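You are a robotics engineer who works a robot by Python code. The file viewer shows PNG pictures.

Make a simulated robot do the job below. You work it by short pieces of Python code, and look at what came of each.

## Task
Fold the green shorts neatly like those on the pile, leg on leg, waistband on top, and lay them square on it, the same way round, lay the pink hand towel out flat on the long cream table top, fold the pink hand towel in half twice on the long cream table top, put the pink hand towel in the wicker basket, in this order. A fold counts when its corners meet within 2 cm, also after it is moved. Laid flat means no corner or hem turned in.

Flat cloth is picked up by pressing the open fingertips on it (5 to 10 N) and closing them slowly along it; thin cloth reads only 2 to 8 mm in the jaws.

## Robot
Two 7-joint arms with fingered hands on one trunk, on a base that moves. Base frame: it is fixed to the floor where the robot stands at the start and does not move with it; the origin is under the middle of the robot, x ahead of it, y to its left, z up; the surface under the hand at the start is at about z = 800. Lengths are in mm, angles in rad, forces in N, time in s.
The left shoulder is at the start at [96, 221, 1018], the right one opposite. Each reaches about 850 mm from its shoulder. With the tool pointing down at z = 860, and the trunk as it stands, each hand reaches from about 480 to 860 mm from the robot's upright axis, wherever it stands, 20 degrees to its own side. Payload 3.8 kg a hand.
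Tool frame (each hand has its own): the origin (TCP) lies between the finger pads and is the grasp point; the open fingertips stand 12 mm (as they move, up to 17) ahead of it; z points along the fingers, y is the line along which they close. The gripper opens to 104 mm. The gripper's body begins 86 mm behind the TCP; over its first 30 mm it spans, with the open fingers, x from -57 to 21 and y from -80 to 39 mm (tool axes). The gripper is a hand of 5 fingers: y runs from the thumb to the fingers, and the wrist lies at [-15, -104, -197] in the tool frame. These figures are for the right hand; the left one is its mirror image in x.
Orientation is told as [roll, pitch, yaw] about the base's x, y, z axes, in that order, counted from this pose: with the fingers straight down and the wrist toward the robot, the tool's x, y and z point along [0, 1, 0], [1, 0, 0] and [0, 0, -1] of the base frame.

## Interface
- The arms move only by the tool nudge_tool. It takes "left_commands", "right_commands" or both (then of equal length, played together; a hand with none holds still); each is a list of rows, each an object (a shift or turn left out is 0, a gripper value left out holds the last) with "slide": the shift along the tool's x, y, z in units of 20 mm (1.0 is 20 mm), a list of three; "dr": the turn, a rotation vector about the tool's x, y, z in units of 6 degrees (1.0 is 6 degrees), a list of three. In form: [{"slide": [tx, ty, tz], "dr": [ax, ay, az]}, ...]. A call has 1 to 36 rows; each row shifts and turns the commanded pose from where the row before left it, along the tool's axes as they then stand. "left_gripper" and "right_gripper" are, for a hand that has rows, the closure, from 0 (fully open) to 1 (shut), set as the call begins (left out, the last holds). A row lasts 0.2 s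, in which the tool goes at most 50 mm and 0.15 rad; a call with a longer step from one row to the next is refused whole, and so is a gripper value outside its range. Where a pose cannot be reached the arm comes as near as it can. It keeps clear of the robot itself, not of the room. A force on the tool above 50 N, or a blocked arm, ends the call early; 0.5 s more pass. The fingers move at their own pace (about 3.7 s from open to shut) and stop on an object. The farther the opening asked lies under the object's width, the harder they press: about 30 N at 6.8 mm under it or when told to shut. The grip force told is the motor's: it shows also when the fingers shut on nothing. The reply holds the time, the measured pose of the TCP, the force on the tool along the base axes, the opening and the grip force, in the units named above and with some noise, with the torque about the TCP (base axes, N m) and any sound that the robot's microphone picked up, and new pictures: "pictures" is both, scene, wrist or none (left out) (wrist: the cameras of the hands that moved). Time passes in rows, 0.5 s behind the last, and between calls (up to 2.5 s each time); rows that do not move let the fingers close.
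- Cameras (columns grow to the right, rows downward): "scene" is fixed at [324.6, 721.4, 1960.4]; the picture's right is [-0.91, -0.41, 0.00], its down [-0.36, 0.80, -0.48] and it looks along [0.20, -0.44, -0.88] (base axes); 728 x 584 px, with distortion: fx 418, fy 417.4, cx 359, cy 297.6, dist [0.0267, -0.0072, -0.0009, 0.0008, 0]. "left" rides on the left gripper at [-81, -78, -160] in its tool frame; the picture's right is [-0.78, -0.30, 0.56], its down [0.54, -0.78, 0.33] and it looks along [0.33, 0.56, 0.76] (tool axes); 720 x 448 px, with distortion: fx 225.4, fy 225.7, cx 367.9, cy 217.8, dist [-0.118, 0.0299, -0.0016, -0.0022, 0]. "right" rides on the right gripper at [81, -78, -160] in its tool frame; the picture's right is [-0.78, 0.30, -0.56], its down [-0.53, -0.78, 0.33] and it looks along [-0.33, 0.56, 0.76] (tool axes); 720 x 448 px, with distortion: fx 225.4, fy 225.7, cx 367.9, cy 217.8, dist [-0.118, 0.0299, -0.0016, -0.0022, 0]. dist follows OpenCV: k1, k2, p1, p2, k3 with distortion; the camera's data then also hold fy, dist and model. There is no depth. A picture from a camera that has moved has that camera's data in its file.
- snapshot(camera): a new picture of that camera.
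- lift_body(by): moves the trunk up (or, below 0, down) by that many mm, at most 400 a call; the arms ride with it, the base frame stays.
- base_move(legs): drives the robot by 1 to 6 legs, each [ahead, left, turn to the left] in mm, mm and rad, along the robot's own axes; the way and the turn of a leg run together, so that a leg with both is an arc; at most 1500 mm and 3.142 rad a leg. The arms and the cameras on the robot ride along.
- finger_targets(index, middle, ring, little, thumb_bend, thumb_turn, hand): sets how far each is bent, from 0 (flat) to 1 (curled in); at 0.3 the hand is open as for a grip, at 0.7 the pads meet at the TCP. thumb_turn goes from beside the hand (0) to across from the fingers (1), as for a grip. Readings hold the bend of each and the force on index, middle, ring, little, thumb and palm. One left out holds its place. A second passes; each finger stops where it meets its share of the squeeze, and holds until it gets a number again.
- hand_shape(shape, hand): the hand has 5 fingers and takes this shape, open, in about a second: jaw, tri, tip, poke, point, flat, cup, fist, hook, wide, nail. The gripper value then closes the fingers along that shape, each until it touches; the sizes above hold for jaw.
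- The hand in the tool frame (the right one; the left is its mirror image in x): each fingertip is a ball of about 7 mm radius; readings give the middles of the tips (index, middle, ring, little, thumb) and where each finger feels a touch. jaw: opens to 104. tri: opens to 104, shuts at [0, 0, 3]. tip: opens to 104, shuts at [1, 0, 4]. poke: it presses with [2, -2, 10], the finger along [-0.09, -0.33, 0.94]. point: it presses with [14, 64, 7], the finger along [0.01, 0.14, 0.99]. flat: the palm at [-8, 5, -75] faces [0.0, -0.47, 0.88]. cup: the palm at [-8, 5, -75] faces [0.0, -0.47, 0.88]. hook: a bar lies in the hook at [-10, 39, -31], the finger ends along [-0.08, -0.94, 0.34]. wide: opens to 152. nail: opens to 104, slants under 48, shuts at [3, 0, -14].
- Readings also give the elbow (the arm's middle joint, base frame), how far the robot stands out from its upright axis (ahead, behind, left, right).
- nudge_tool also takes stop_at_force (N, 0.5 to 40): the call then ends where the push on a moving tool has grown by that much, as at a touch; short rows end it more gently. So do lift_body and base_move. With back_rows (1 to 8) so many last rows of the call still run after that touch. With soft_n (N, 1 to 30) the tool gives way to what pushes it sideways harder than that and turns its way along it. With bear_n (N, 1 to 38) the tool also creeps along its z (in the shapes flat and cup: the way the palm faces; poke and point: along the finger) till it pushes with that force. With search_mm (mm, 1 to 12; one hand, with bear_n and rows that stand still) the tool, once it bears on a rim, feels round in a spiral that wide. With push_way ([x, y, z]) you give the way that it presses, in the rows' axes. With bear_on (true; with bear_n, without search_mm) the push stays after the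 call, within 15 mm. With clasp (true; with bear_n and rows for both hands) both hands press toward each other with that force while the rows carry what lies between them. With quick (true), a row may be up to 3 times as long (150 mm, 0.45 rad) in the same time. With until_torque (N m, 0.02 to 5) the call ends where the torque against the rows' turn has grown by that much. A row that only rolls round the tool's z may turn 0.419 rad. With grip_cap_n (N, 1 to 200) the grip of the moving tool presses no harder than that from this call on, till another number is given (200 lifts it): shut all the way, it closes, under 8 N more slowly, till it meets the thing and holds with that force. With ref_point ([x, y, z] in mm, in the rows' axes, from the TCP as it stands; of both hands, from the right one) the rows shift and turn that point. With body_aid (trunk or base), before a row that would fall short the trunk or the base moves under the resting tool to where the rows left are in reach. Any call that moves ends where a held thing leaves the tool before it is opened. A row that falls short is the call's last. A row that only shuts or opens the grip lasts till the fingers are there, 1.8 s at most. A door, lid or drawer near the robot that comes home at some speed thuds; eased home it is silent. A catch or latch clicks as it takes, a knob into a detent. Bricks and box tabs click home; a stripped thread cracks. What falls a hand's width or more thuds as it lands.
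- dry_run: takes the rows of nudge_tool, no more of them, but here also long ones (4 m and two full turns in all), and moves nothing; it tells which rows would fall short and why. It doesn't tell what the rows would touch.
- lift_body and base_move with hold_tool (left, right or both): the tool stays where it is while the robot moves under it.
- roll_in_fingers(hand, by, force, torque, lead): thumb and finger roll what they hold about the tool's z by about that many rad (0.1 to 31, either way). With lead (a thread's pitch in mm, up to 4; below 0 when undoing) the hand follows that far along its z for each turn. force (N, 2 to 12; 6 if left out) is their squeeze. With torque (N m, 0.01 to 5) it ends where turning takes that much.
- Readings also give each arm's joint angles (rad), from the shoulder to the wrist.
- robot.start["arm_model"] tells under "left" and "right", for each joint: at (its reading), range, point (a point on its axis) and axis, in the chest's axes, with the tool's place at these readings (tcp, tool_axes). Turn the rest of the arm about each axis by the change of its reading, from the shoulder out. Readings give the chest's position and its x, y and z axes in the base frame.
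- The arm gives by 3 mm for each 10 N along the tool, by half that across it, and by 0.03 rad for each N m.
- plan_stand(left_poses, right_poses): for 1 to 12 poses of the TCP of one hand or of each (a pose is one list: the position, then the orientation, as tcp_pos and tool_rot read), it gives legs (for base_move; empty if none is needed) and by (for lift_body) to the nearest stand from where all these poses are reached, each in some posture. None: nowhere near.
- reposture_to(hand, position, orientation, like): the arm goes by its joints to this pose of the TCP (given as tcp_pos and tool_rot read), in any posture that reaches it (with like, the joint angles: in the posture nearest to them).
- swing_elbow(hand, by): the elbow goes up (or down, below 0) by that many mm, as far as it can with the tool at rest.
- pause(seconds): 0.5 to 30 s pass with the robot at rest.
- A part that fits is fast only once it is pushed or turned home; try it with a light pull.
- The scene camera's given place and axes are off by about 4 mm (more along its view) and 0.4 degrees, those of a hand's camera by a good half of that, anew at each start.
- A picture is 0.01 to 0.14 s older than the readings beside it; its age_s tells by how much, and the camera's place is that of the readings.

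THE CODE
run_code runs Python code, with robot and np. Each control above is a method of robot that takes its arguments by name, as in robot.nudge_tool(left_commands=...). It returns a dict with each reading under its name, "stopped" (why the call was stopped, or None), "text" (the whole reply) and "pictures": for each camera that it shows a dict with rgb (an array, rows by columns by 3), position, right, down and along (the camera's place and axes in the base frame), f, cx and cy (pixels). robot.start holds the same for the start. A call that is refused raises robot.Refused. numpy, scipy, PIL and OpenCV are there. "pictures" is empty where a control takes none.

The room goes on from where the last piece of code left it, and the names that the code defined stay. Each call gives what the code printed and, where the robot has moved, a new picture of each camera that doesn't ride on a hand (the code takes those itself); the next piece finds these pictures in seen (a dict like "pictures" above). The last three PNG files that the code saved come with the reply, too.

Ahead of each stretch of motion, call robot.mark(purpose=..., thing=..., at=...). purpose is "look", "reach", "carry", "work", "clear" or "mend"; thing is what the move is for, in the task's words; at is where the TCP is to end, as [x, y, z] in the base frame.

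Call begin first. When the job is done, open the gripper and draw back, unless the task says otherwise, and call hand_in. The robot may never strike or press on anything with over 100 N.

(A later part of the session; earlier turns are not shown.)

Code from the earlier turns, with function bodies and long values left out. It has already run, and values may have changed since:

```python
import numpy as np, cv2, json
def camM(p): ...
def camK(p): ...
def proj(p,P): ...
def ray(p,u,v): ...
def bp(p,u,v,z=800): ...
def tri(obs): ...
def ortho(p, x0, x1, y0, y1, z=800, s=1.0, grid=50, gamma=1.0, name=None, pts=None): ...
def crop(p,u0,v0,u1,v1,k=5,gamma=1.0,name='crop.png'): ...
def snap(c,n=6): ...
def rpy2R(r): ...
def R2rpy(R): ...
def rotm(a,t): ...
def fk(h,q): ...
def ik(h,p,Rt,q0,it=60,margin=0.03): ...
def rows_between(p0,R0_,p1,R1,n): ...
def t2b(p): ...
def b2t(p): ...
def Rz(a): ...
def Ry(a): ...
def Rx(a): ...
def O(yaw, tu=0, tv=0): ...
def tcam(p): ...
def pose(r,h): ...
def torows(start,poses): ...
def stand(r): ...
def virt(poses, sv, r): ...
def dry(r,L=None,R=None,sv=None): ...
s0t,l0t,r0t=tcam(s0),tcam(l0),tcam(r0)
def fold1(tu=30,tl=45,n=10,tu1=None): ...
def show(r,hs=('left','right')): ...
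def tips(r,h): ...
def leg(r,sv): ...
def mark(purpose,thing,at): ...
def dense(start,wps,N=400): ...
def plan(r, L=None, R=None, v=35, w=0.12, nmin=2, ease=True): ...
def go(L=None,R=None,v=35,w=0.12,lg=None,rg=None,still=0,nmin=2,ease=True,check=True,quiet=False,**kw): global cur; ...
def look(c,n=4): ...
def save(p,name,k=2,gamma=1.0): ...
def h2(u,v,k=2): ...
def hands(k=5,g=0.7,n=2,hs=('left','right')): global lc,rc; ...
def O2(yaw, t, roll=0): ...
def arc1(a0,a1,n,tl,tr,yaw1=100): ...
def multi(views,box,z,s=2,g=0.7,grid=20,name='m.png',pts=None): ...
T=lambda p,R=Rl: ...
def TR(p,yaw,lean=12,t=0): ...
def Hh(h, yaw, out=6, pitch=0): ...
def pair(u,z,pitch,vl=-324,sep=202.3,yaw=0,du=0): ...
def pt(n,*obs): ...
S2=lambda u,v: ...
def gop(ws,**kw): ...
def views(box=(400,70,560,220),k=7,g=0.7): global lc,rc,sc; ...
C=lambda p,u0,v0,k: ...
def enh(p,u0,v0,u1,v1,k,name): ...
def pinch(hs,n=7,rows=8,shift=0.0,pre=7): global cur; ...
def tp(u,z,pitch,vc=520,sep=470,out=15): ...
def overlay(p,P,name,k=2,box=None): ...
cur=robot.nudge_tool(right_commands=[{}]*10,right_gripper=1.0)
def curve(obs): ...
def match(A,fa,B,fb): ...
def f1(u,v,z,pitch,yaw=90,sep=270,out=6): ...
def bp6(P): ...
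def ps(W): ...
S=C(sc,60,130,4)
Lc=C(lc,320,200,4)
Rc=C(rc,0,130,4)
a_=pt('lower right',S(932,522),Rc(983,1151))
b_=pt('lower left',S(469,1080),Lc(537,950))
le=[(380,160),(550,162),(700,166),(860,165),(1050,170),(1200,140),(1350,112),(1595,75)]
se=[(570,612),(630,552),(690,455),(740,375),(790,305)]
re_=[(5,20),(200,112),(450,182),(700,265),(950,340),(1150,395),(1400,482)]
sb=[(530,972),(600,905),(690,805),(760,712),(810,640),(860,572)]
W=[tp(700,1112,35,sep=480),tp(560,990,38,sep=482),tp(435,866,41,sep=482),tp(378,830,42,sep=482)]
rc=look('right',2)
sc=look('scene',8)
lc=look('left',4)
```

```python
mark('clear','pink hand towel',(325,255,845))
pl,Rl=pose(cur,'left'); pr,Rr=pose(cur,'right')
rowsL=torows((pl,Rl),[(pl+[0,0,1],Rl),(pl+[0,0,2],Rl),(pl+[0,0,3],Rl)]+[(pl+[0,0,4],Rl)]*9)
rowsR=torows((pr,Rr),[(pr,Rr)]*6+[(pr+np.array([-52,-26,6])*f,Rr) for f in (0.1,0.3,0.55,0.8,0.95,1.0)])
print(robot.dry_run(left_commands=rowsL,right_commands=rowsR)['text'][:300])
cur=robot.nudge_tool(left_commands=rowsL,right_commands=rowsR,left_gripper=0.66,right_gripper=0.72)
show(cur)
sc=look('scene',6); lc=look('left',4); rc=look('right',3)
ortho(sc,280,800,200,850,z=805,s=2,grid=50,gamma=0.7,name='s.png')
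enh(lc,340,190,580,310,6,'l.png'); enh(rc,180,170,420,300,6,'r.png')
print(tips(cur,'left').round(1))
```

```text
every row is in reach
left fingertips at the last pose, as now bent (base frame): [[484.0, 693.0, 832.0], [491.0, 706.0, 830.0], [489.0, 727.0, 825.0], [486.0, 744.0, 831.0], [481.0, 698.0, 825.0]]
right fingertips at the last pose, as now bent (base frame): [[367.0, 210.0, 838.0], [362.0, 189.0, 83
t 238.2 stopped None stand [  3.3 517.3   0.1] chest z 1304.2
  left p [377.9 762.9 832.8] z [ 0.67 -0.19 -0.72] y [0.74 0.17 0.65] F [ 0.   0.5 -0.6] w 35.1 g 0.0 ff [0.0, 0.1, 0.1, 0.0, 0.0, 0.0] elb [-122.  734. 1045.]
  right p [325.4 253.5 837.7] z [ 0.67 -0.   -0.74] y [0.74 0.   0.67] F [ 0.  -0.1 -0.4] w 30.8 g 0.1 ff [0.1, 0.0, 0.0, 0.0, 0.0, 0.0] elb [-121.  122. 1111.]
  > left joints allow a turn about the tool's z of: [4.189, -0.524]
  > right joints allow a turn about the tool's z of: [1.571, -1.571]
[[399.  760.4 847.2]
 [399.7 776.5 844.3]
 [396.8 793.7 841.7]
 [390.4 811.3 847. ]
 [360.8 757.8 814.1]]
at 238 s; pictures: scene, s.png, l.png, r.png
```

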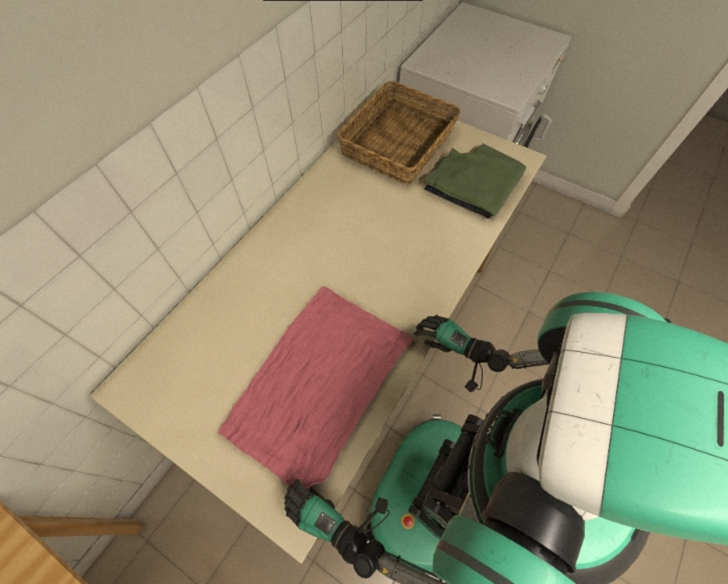

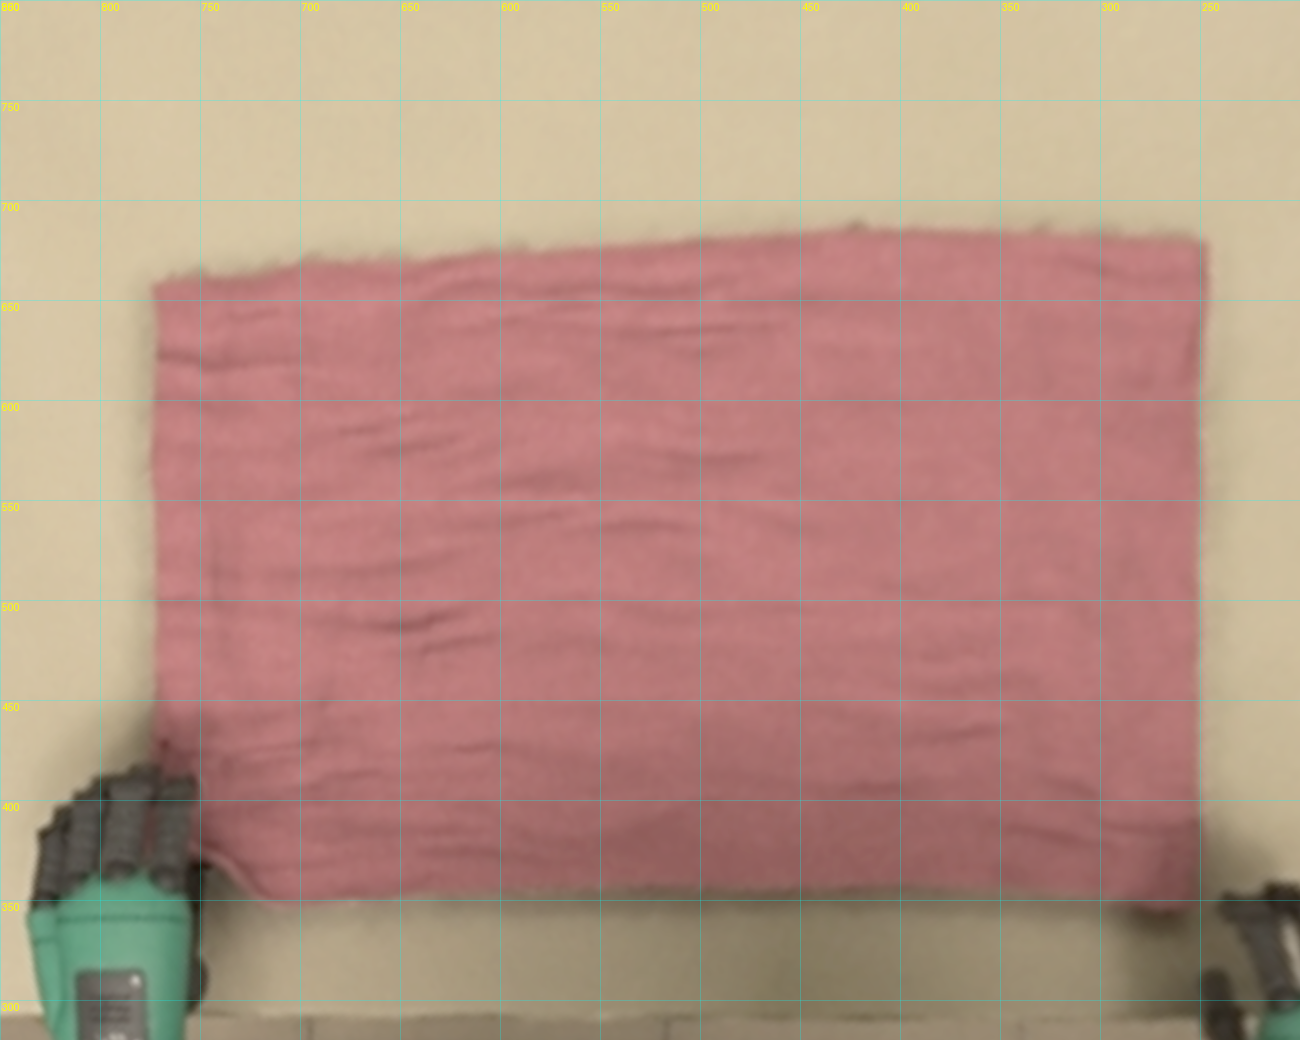

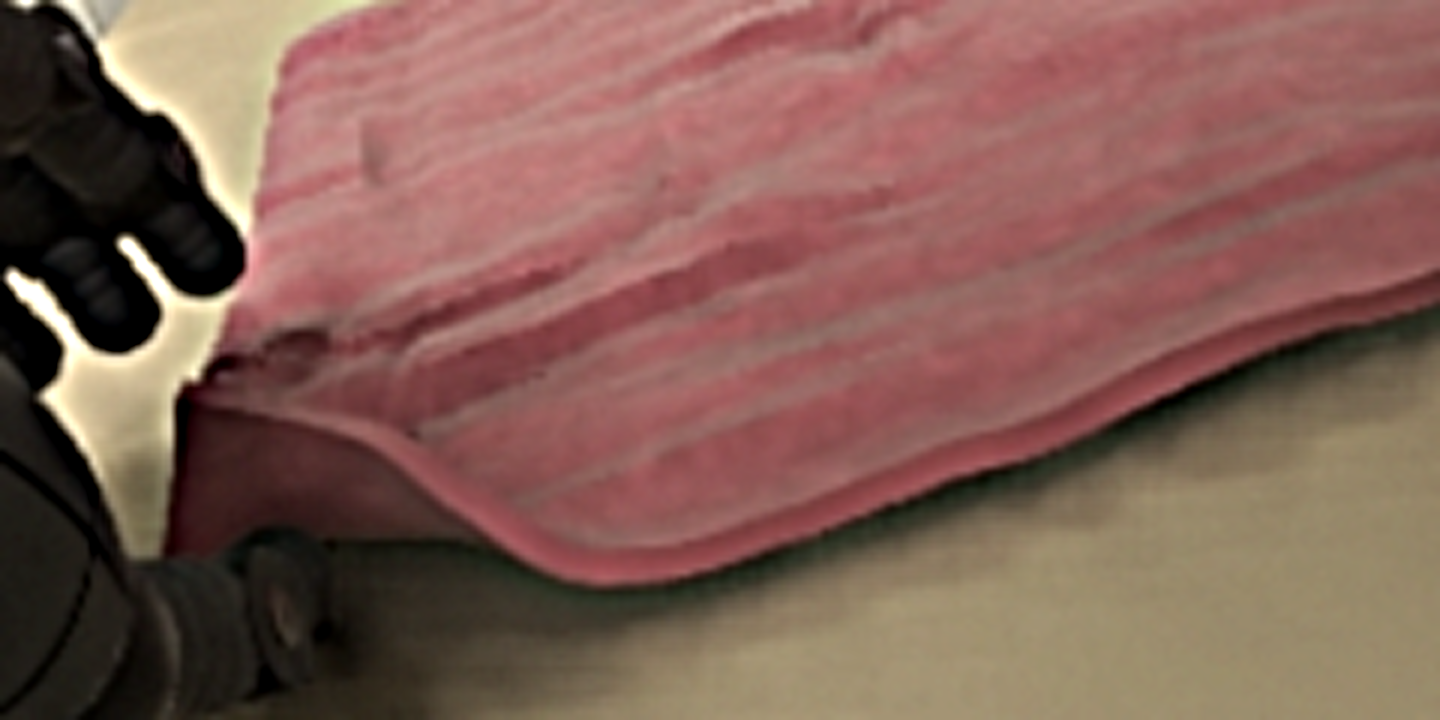

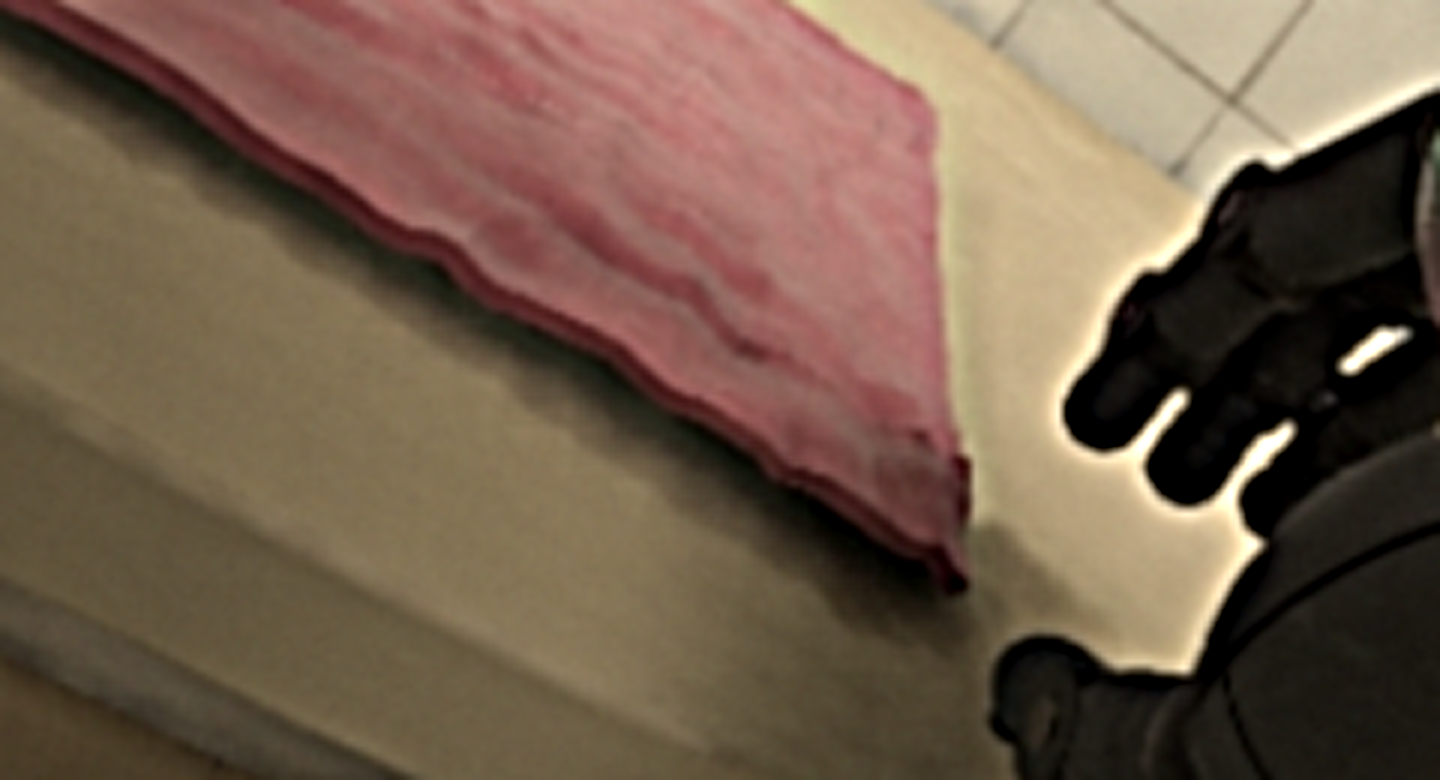

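```python
mark('work','pink hand towel',(295,762,850))
go(L=[((378,760,828),Hh('left',0,8,12)),((355,760,824),Hh('left',0,6,4)),((312,762,823),Hh('left',0,6,2)),((295,762,850),Hh('left',0,6,0))],v=14,w=0.12)
sc=look('scene',6); lc=look('left',4); rc=look('right',3)
ortho(sc,280,800,200,850,z=805,s=2,grid=50,gamma=0.7,name='s.png')
enh(lc,340,130,620,310,5,'l.png')
print(tips(cur,'left').round(1))
```

```text
t 241.3 stopped None stand [  3.3 517.3   0.1] chest z 1304.4
  left p [295.2 762.3 850.1] z [-0.   -0.1  -0.99] y [ 1.  0. -0.] F [ 0.4  0.3 -0.3] w 34.7 g 0.1 ff [0.0, 0.1, 0.0, 0.1, 0.1, 0.0] elb [   1. 1013. 1205.]
  > left joints allow a turn about the tool's z of: [0.524, -1.571]
[[319.8 755.9 846.4]
 [321.1 772.2 845.3]
 [320.2 789.8 847. ]
 [321.8 806.4 856.9]
 [269.5 761.8 847.3]]
at 241 s; pictures: scene, s.png, l.png
```

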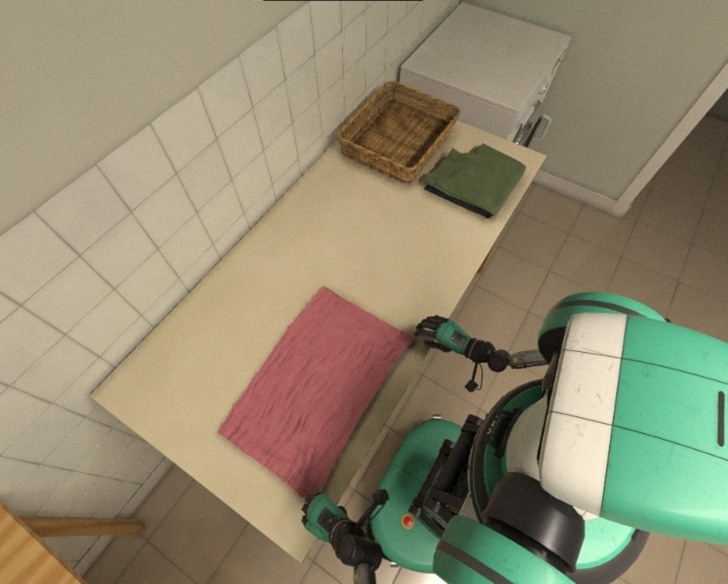

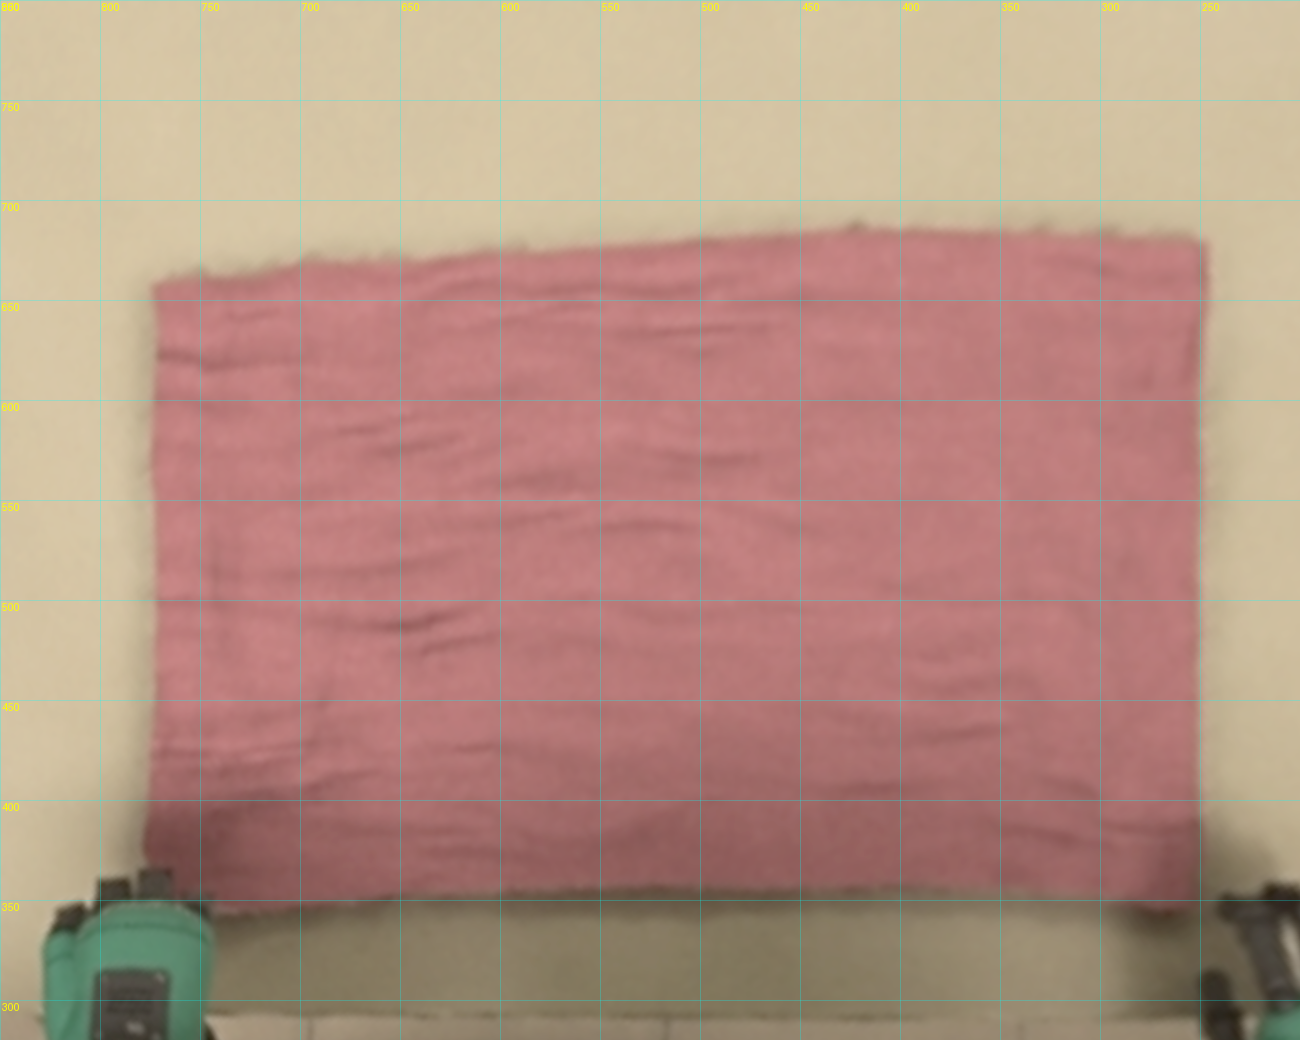

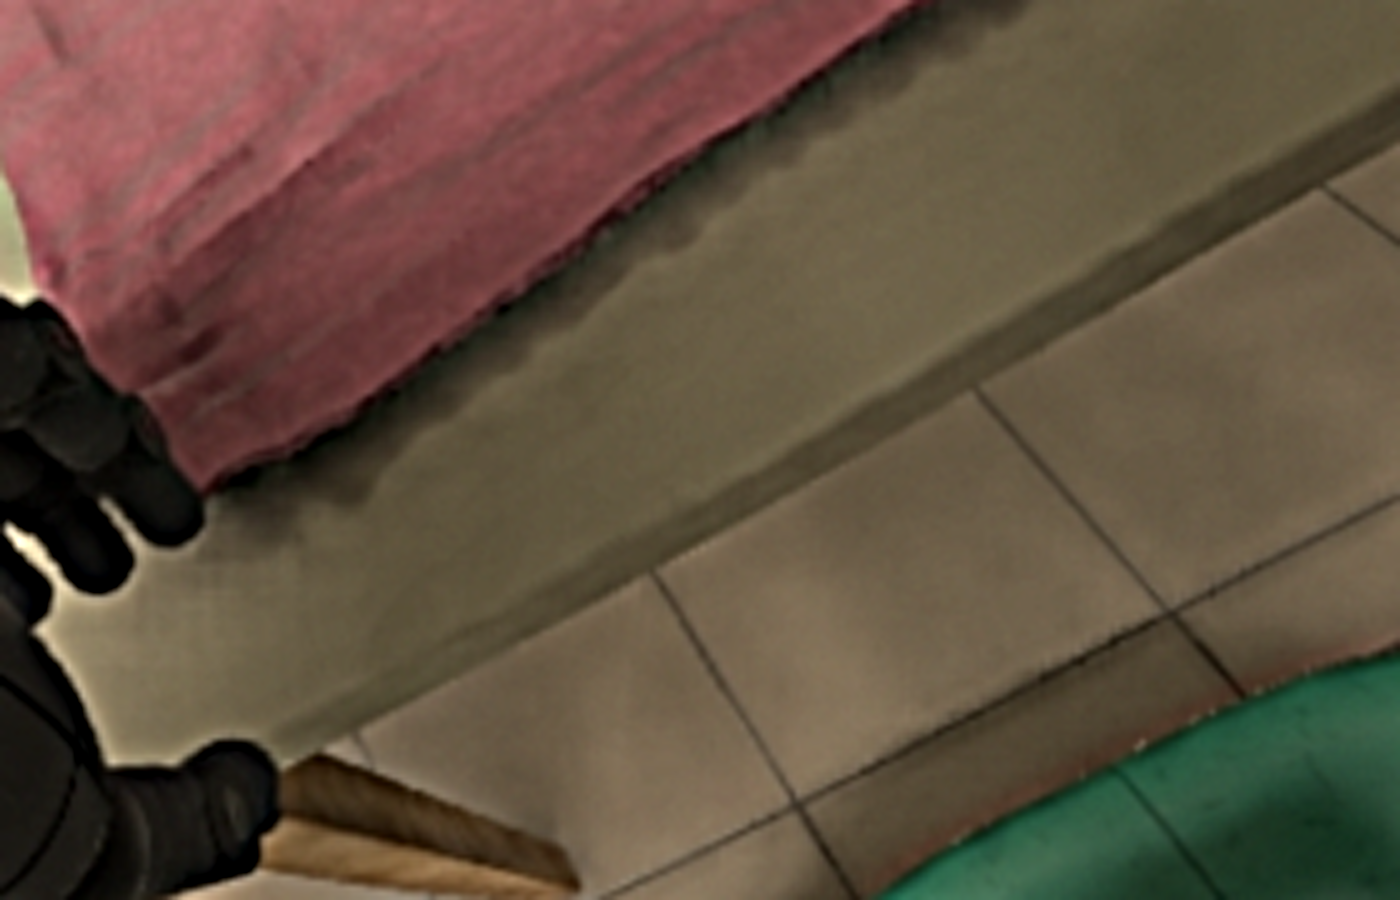

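```python
def outline(p,box,z=806,s=2,thr=None):
    # pink mask in an ortho view -> contour in (u,v)
    u0,u1,v0,v1=box
    U,V=np.meshgrid(np.arange(u1,u0,-1/s),np.arange(v1,v0,-1/s),indexing='ij')
    P=np.stack([U,V,np.full_like(U,z)],-1).reshape(-1,3).astype(float)
    q=np.asarray(proj(p,P)).reshape(*U.shape,2).astype(np.float32)
    im=cv2.remap(p['rgb'],q[...,0],q[...,1],cv2.INTER_CUBIC).astype(float)
    r=(im[...,0]-im[...,1])/(im[...,0]+im[...,1]+1)
    m=(r>(thr or 0.125)).astype(np.uint8)
    c=max(cv2.findContours(m,cv2.RETR_EXTERNAL,cv2.CHAIN_APPROX_NONE)[0],key=len)[:,0,:]
    return np.c_[u1-c[:,1]/s,v1-c[:,0]/s],r
c,r=outline(sc,(300,760,200,850))
print(np.percentile(r,[10,30,50,70,90]))
for u in range(360,681,30):
    k=c[np.abs(c[:,0]-u)<1]; print('u',u,k[:,1].min(),k[:,1].max(),'mid',(k[:,1].min()+k[:,1].max())/2)
for v in range(260,771,50):
    k=c[np.abs(c[:,1]-v)<1]; print('v',v,k[:,0].min(),k[:,0].max(),k[:,0].max()-k[:,0].min())
print(robot.start['chest position'],robot.start['chest axes'])
def seq1(dz=0):
    return [f1(518,512,900+dz,0,90,280),f1(518,512,814+dz,0,90,280),f1(530,520,1085+dz,10,85,280),f1(620,500,1090+dz,20,45,280),f1(710,480,1085+dz,30,0,280),f1(560,470,950+dz,38,0,280),f1(420,460,830+dz,45,0,280)]
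for sv in [(45,400,30),(45,430,20),(45,350,30),(20,400,25)]:
  for dz in (100,180):
    W=seq1(dz); print(sv,dz,dry(cur,[w[0] for w in W],[w[1] for w in W],sv)[:420])
```

```text
[0.05585106 0.06140351 0.27636364 0.28340081 0.28985507]
u 360 249.0 766.0 mid 507.5
u 390 248.5 777.5 mid 513.0
u 420 249.5 776.0 mid 512.75
u 450 249.0 773.0 mid 511.0
u 480 249.0 773.5 mid 511.25
u 510 249.5 773.0 mid 511.25
u 540 248.5 773.5 mid 511.0
u 570 248.5 775.5 mid 512.0
u 600 249.0 774.0 mid 511.5
u 630 247.0 772.5 mid 509.75
u 660 245.5 769.5 mid 507.5
v 260 340.0 681.5 341.5
v 310 349.0 684.0 335.0
v 360 353.0 685.5 332.5
v 410 353.5 686.5 333.0
v 460 351.5 684.0 332.5
v 510 353.0 680.0 327.0
v 560 351.5 677.0 325.5
v 610 350.5 674.5 324.0
v 660 347.5 670.5 323.0
v 710 341.5 667.0 325.5
v 760 350.5 661.5 311.0
[57.7, 0.2, 1029.9] [[0.9534, 0.0, -0.3016], [0.0, 1.0, -0.0001], [0.3016, 0.0, 0.9534]]
(45, 400, 30) 100 every row is in reach
(45, 400, 30) 180 right hand would fall short: row 6, 7 (row 6: joint 4 at its end (1 is at the shoulder); short by 50.0 mm and 0.035 rad; the last pose is in reach with the trunk moved by 50.0 mm; with body_aid the robot looks for a place from which the rows are in reach)
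(45, 430, 20) 100 every row is in reach
(45, 430, 20) 180 right hand would fall short: row 7 (row 7: joint 4 at its end (1 is at the shoulder); short by 184.0 mm and 0.122 rad; another posture of the arm reaches the last pose; with body_aid the robot looks for a place from which the rows are in reach)
(45, 350, 30) 100 every row is in reach
(45, 350, 30) 180 right hand would fall short: row 7 (row 7: joint 4 at its end (1 is at the shoulder); short by 185.0 mm and 0.122 rad; another posture of the arm reaches the last pose; with body_aid the robot looks for a place from which the rows are in reach)
(20, 400, 25) 100 right hand would fall short: row 2 (row 2: the arm is stretched; short by 32.0 mm and 0.0 rad; another posture of the arm reaches the last pose; with body_aid the robot looks for a place from which the rows are in reach)
(20, 400, 25) 180 right hand would fall short: row 7 (row 7: joint 4 at its end (1 is at the shoulder); short by 146.0 mm and 0.087 rad; another posture of the arm reaches the last pose; with body_aid the robot looks for a place from which the rows are in reach)
at 241 s; pictures: scene
```

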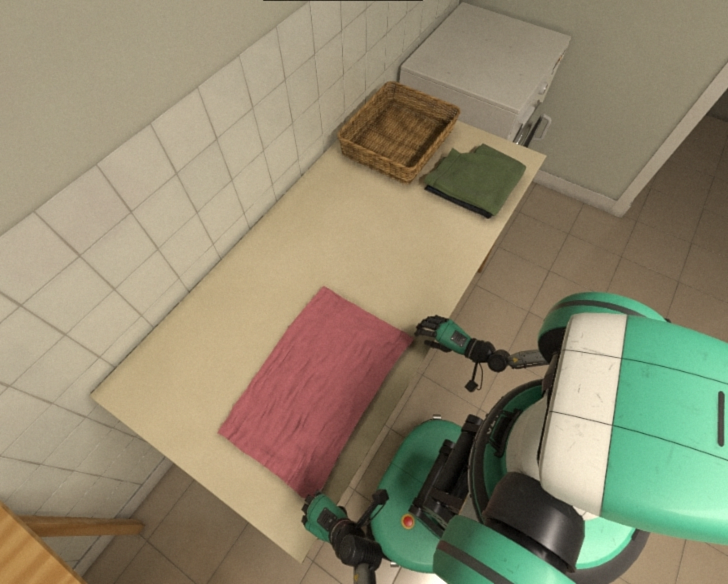

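```python
def seq2(dz=0,vc=470):
    return [f1(400,vc,880+dz,30,0,280),f1(520,vc,900+dz,5,50,230),f1(540,vc,814+dz,0,90,215),f1(550,vc+10,1000+dz,10,85,215),f1(610,vc,1000+dz,20,45,215),f1(660,vc-10,990+dz,30,0,215),f1(470,vc-20,835+dz,45,0,215)]
def seq1(dz=0,vc=470):
    return [f1(518,512,900+dz,0,90,280),f1(518,512,814+dz,0,90,280),f1(530,520,1085+dz,10,85,280),f1(640,500,1090+dz,20,45,280),f1(730,vc,1085+dz,30,0,280),f1(570,vc,950+dz,38,0,280),f1(430,vc,830+dz,45,0,280)]
for sv in [(35,400,25),(35,420,20),(35,380,20),(35,420,12),(35,360,12)]:
  for dz in (100,130):
    W=seq1(dz); a=dry(cur,[w[0] for w in W],[w[1] for w in W],sv)[:200]
    W=seq2(dz); b=dry(cur,[w[0] for w in W],[w[1] for w in W],sv)[:200]
    print(sv,dz,a,'|',b)
```

```text
(35, 400, 25) 100 every row is in reach | right hand would fall short: row 1, 2 (row 1: joint 4 at its end (1 is at the shoulder); short by 13.0 mm and 0.035 rad; another posture of the arm reaches the last pose; with body_aid the robot looks
(35, 400, 25) 130 every row is in reach | right hand would fall short: row 1, 2 (row 1: joint 4 at its end (1 is at the shoulder); short by 42.0 mm and 0.122 rad; another posture of the arm reaches the last pose; with body_aid the robot looks
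(35, 420, 20) 100 right hand would fall short: row 2 (row 2: the arm is stretched; short by 26.0 mm and 0.0 rad; another posture of the arm reaches the last pose; with body_aid the robot looks for a place from which th | right hand would fall short: row 1, 2 (row 1: joint 4 at its end (1 is at the shoulder); short by 12.0 mm and 0.035 rad; another posture of the arm reaches the last pose; with body_aid the robot looks
(35, 420, 20) 130 every row is in reach | right hand would fall short: row 1, 2 (row 1: joint 4 at its end (1 is at the shoulder); short by 41.0 mm and 0.087 rad; another posture of the arm reaches the last pose; with body_aid the robot looks
(35, 380, 20) 100 right hand would fall short: row 2, 3 (row 2: the arm is stretched; short by 86.0 mm and 0.0 rad; another posture of the arm reaches the last pose; with body_aid the robot looks for a place from which | every row is in reach
(35, 380, 20) 130 right hand would fall short: row 2 (row 2: joint 4 at its end (1 is at the shoulder); short by 54.0 mm and 0.0 rad; another posture of the arm reaches the last pose; with body_aid the robot looks for  | right hand would fall short: row 1, 2 (row 1: joint 4 at its end (1 is at the shoulder); short by 29.0 mm and 0.052 rad; another posture of the arm reaches the last pose; with body_aid the robot looks
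(35, 420, 12) 100 left hand would fall short: row 1, 3 (row 1: joint 6, 7 at its end (1 is at the shoulder); short by 9.0 mm and 0.052 rad; another posture of the arm reaches the last pose; with body_aid the robot look | right hand would fall short: row 3, 4 (row 3: the arm is stretched; short by 12.0 mm and 0.07 rad; another posture of the arm reaches the last pose; with body_aid the robot looks for a place from whic
(35, 420, 12) 130 left hand would fall short: row 1, 2, 3 (row 1: joint 6, 7 at its end (1 is at the shoulder); short by 13.0 mm and 0.07 rad; another posture of the arm reaches the last pose; with body_aid the robot l | right hand would fall short: row 1, 2, 3 (row 1: joint 4 at its end (1 is at the shoulder); short by 30.0 mm and 0.052 rad; another posture of the arm reaches the last pose; with body_aid the robot lo
(35, 360, 12) 100 right hand would fall short: row 1, 2, 3 (row 1: the arm is stretched; short by 30.0 mm and 0.105 rad; another posture of the arm reaches the last pose; with body_aid the robot looks for a place from  | right hand would fall short: row 3, 4 (row 3: the arm is stretched; short by 25.0 mm and 0.14 rad; another posture of the arm reaches the last pose; with body_aid the robot looks for a place from whic
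(35, 360, 12) 130 right hand would fall short: row 1, 2, 3 (row 1: the arm is stretched; short by 27.0 mm and 0.087 rad; another posture of the arm reaches the last pose; with body_aid the robot looks for a place from  | right hand would fall short: row 3, 4 (row 3: the arm is stretched; short by 19.0 mm and 0.105 rad; another posture of the arm reaches the last pose; with body_aid the robot looks for a place from whi
at 241 s; pictures: scene
```

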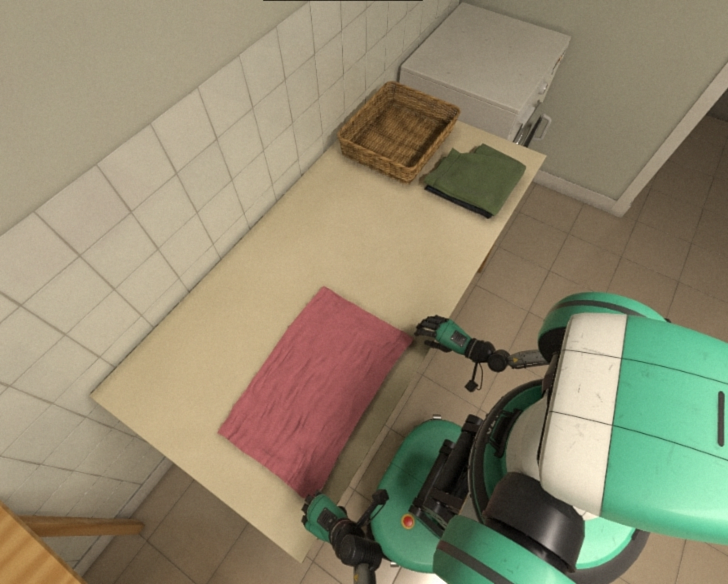

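```python
sv=(35,400,28)
Lp,Rp=f1(518,505,930+110,0,90,280)
Lv=virt([Lp],sv,cur)[0]; Rv=virt([Rp],sv,cur)[0]; print(Lv[0],Rv[0])
mark('reach','pink hand towel',(658,511,820))
go(L=[((330,735,950),Hh('left',20,6,0)),Lv],R=[((420,270,950),Hh('right',20,3,25)),Rv],v=35,w=0.12,lg=0.42,rg=0.42)
cur=robot.base_move(legs=[leg(cur,sv)]); show(cur)
sc=look('scene',6)
ortho(sc,280,800,200,850,z=805,s=2,grid=50,gamma=0.7,name='s.png')
```

```text
[ 355.58164037  449.55697827 1040.        ] [ 603.03466246  318.53407242 1040.        ]
t 246.7 stopped None stand [  3.2 517.3   0.1] chest z 1304.4
  left p [ 354.6  449.6 1041.6] z [ 0.09 -0.06 -0.99] y [ 0.47  0.88 -0.01] F [ 0.6  0.2 -0.3] w 59.3 g 0.1 ff [0.0, 0.0, 0.0, 0.0, 0.0, 0.0] elb [ 309.  697. 1295.]
  right p [ 603.4  317.2 1039.3] z [-0.09  0.05 -0.99] y [0.47 0.88 0.  ] F [-0.2  0.2  0.1] w 59.3 g 0.1 ff [0.0, 0.0, 0.0, 0.0, 0.0, 0.1] elb [ 262.  149. 1231.]
  > left joints allow a turn about the tool's z of: [2.618, -0.175]
  > right joints allow a turn about the tool's z of: [2.618, -0.349]
t 248.6 stopped None stand [ 33.4 402.   27.7] chest z 1304.4
  left p [ 374.6  505.6 1041.6] z [ 0.11 -0.01 -0.99] y [ 0.01  1.   -0.  ] F [0.2 0.3 0.4] w 59.3 g 0.0 ff [0.0, 0.0, 0.0, 0.1, 0.0, 0.0] elb [ 220.  703. 1295.]
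  right p [ 656.   503.8 1040.2] z [-0.11  0.   -0.99] y [0. 1. 0.] F [-0.4  0.6  0.3] w 59.3 g 0.0 ff [0.0, 0.0, 0.0, 0.1, 0.1, 0.0] elb [ 433.  195. 1231.]
at 249 s; pictures: scene, s.png
```

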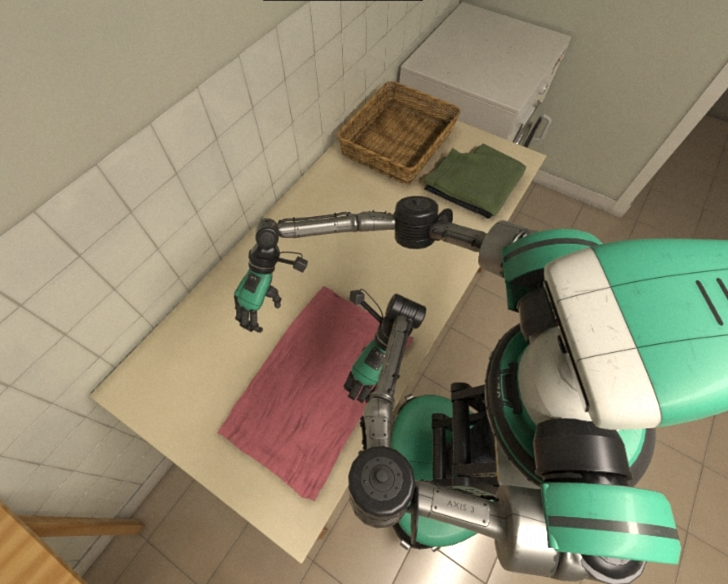

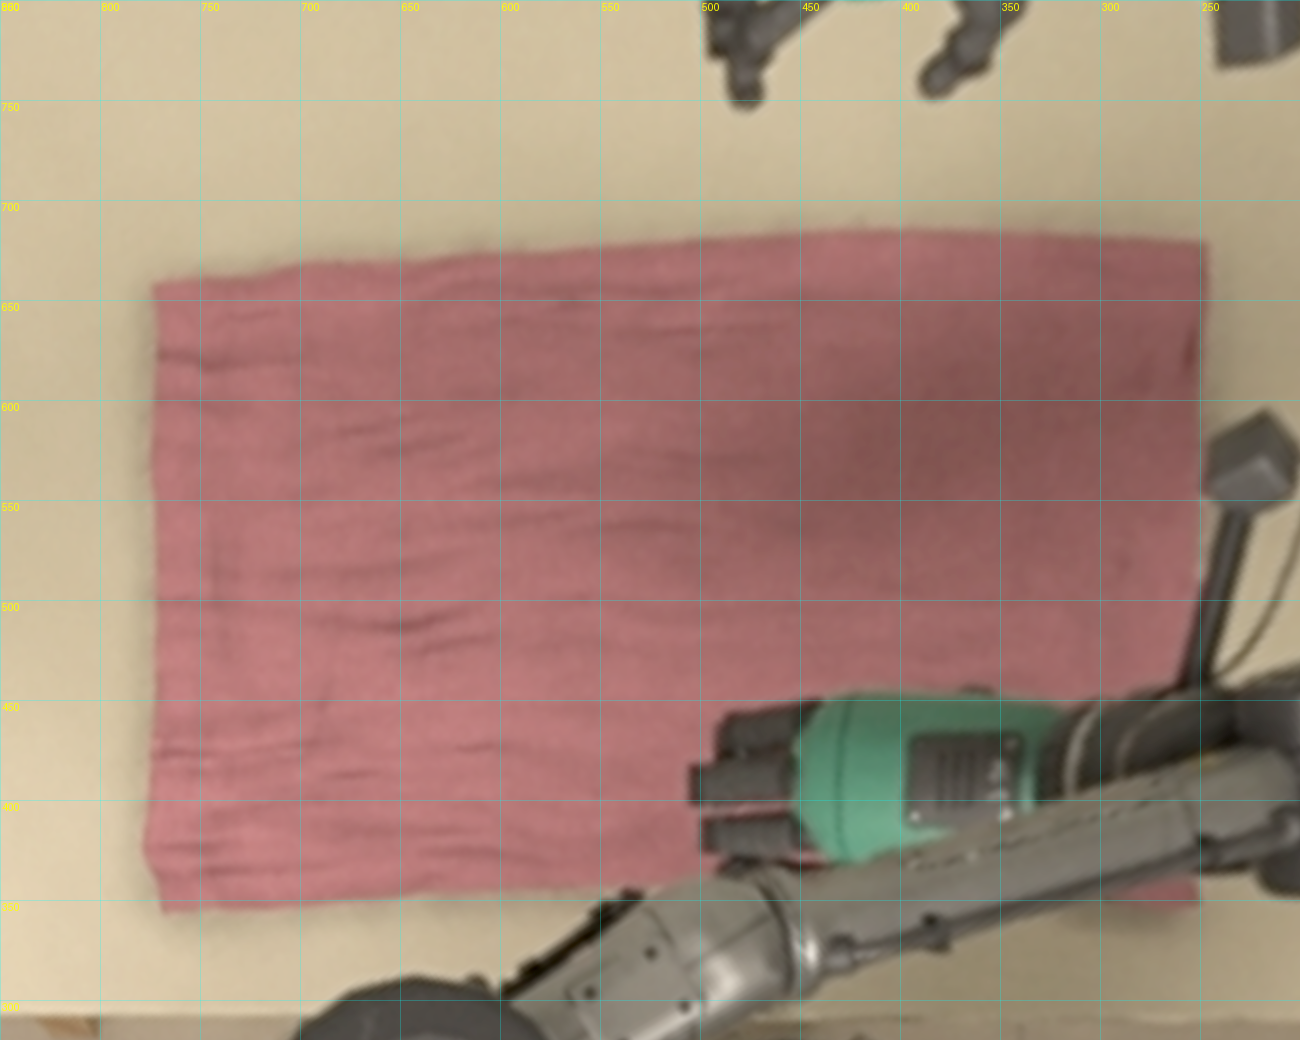

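```python
lc=look('left',4); rc=look('right',4)
save(lc,'l.png',2,0.8); save(rc,'r.png',2,0.8)
a=crop(sc,330,250,728,584,3,0.6,'s.png')
```

```text
at 249 s; pictures: l.png, r.png, s.png
```

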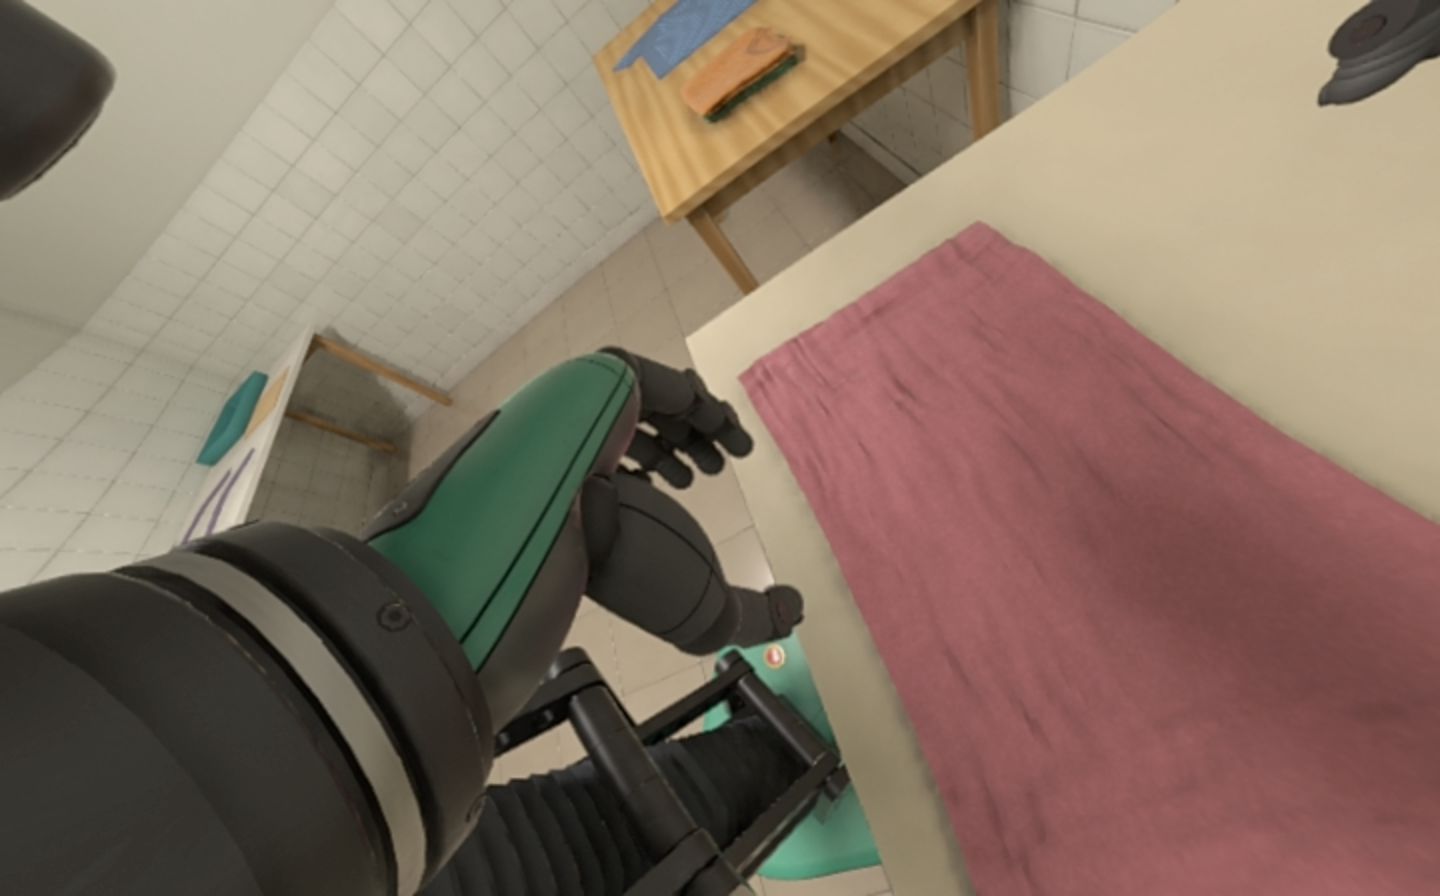

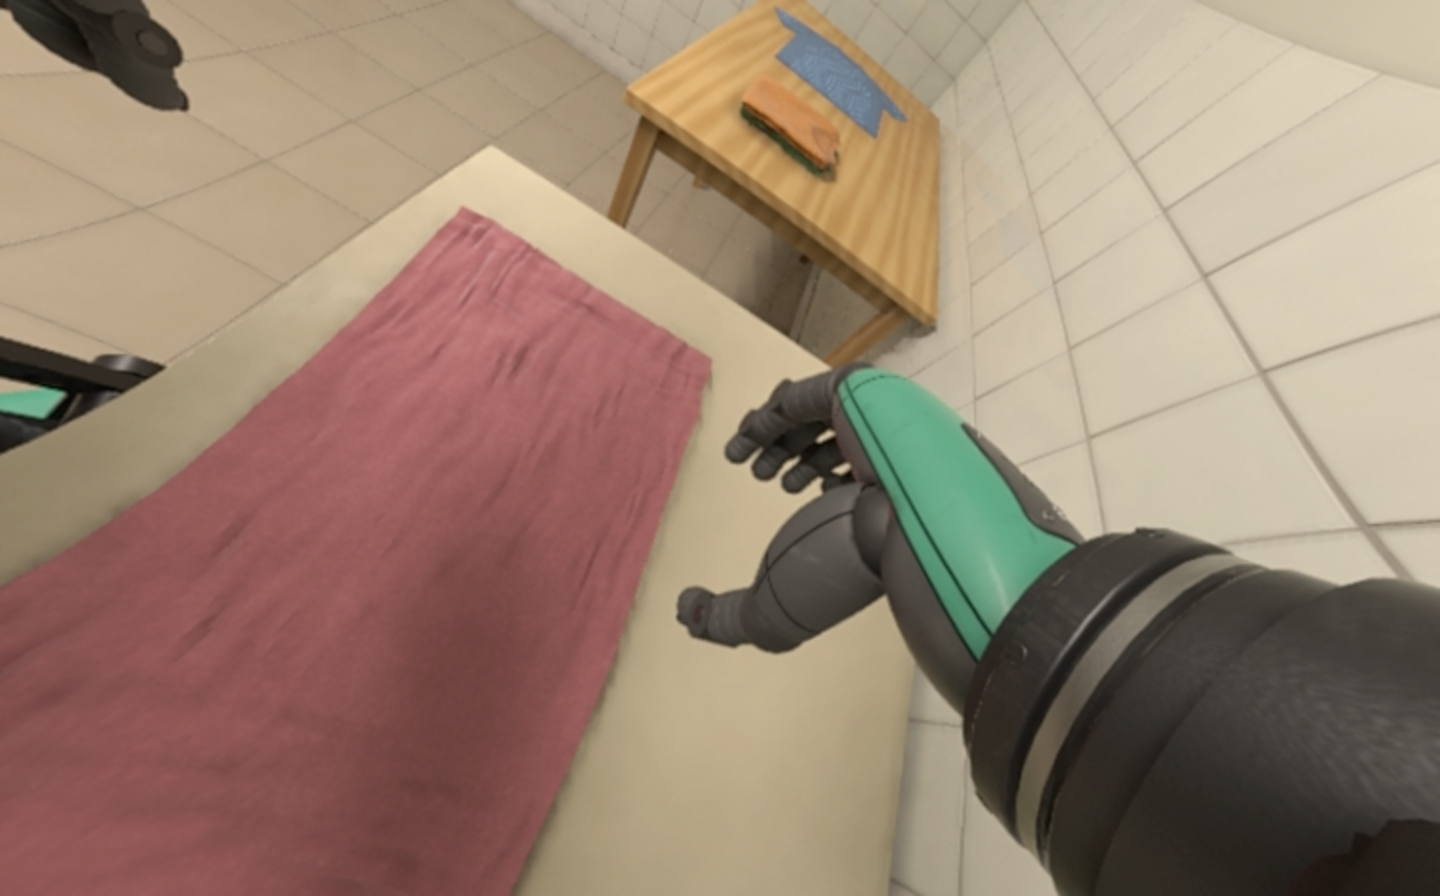

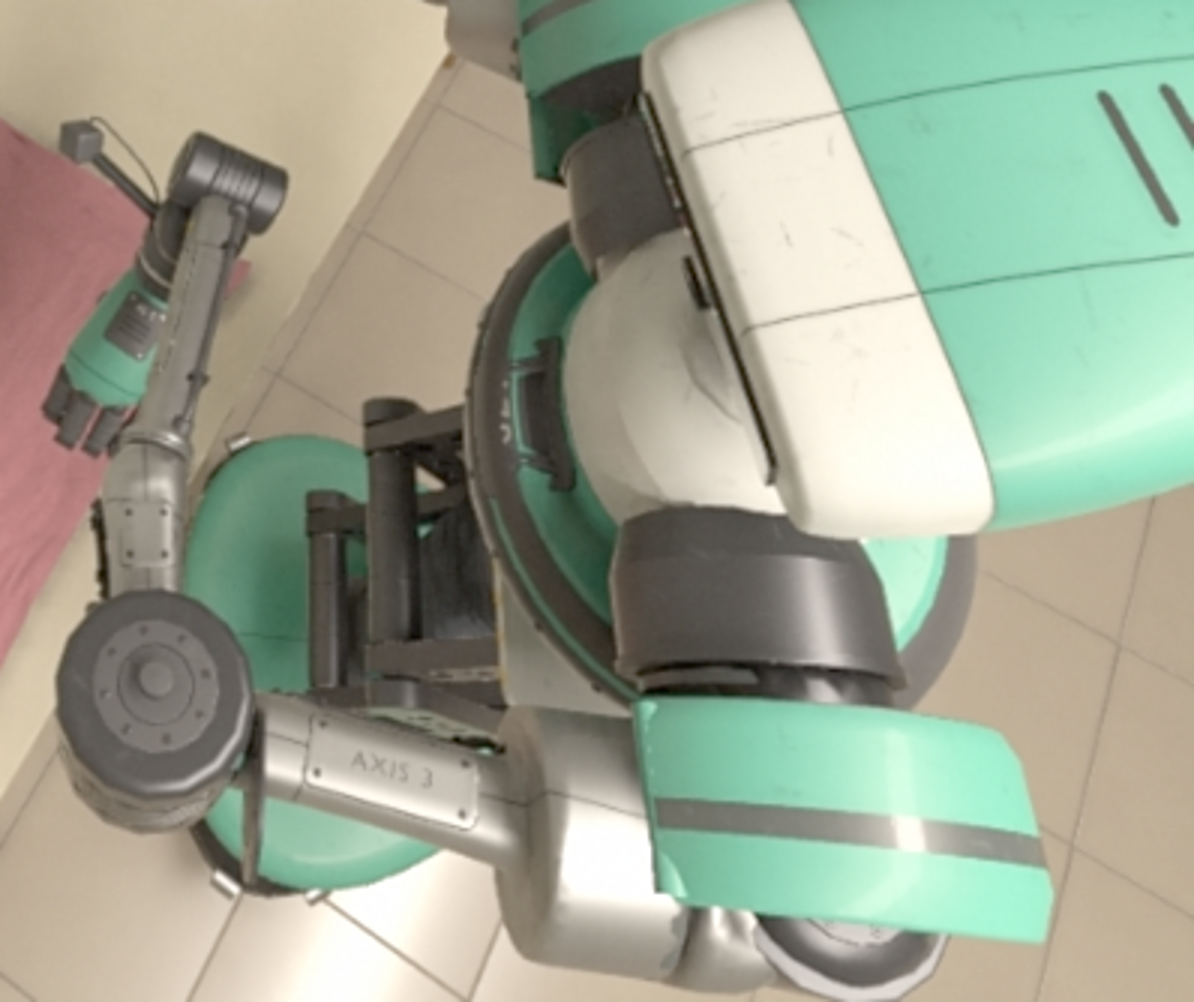

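```python
S=C(sc,330,250,3)
X=pt('upper bar left link',S(392,660),(lc,*h2(578,680)))
X2=pt('upper bar right link',S(392,435),(lc,*h2(682,858)))
pt('lower bar right',S(328,515),(lc,*h2(825,765)))
st=stand(cur)
for x in (X,X2): print(Rz(-st[2])@(x-[st[0],st[1],0]))
crop(s0t,330,50,728,400,3,0.6,'s.png')
```

```text
upper bar left link [ 76.7 522.8 848.7] [4.4 4.4]
upper bar right link [157.5 357.2 851.1] [7.1 7.1]
lower bar right [162.3 354.  511.6] [8.6 8.6]
[ 94.5154125   86.74850737 848.69388911]
[ 89.06327018 -97.39891761 851.11021893]
at 249 s; pictures: s.png
```

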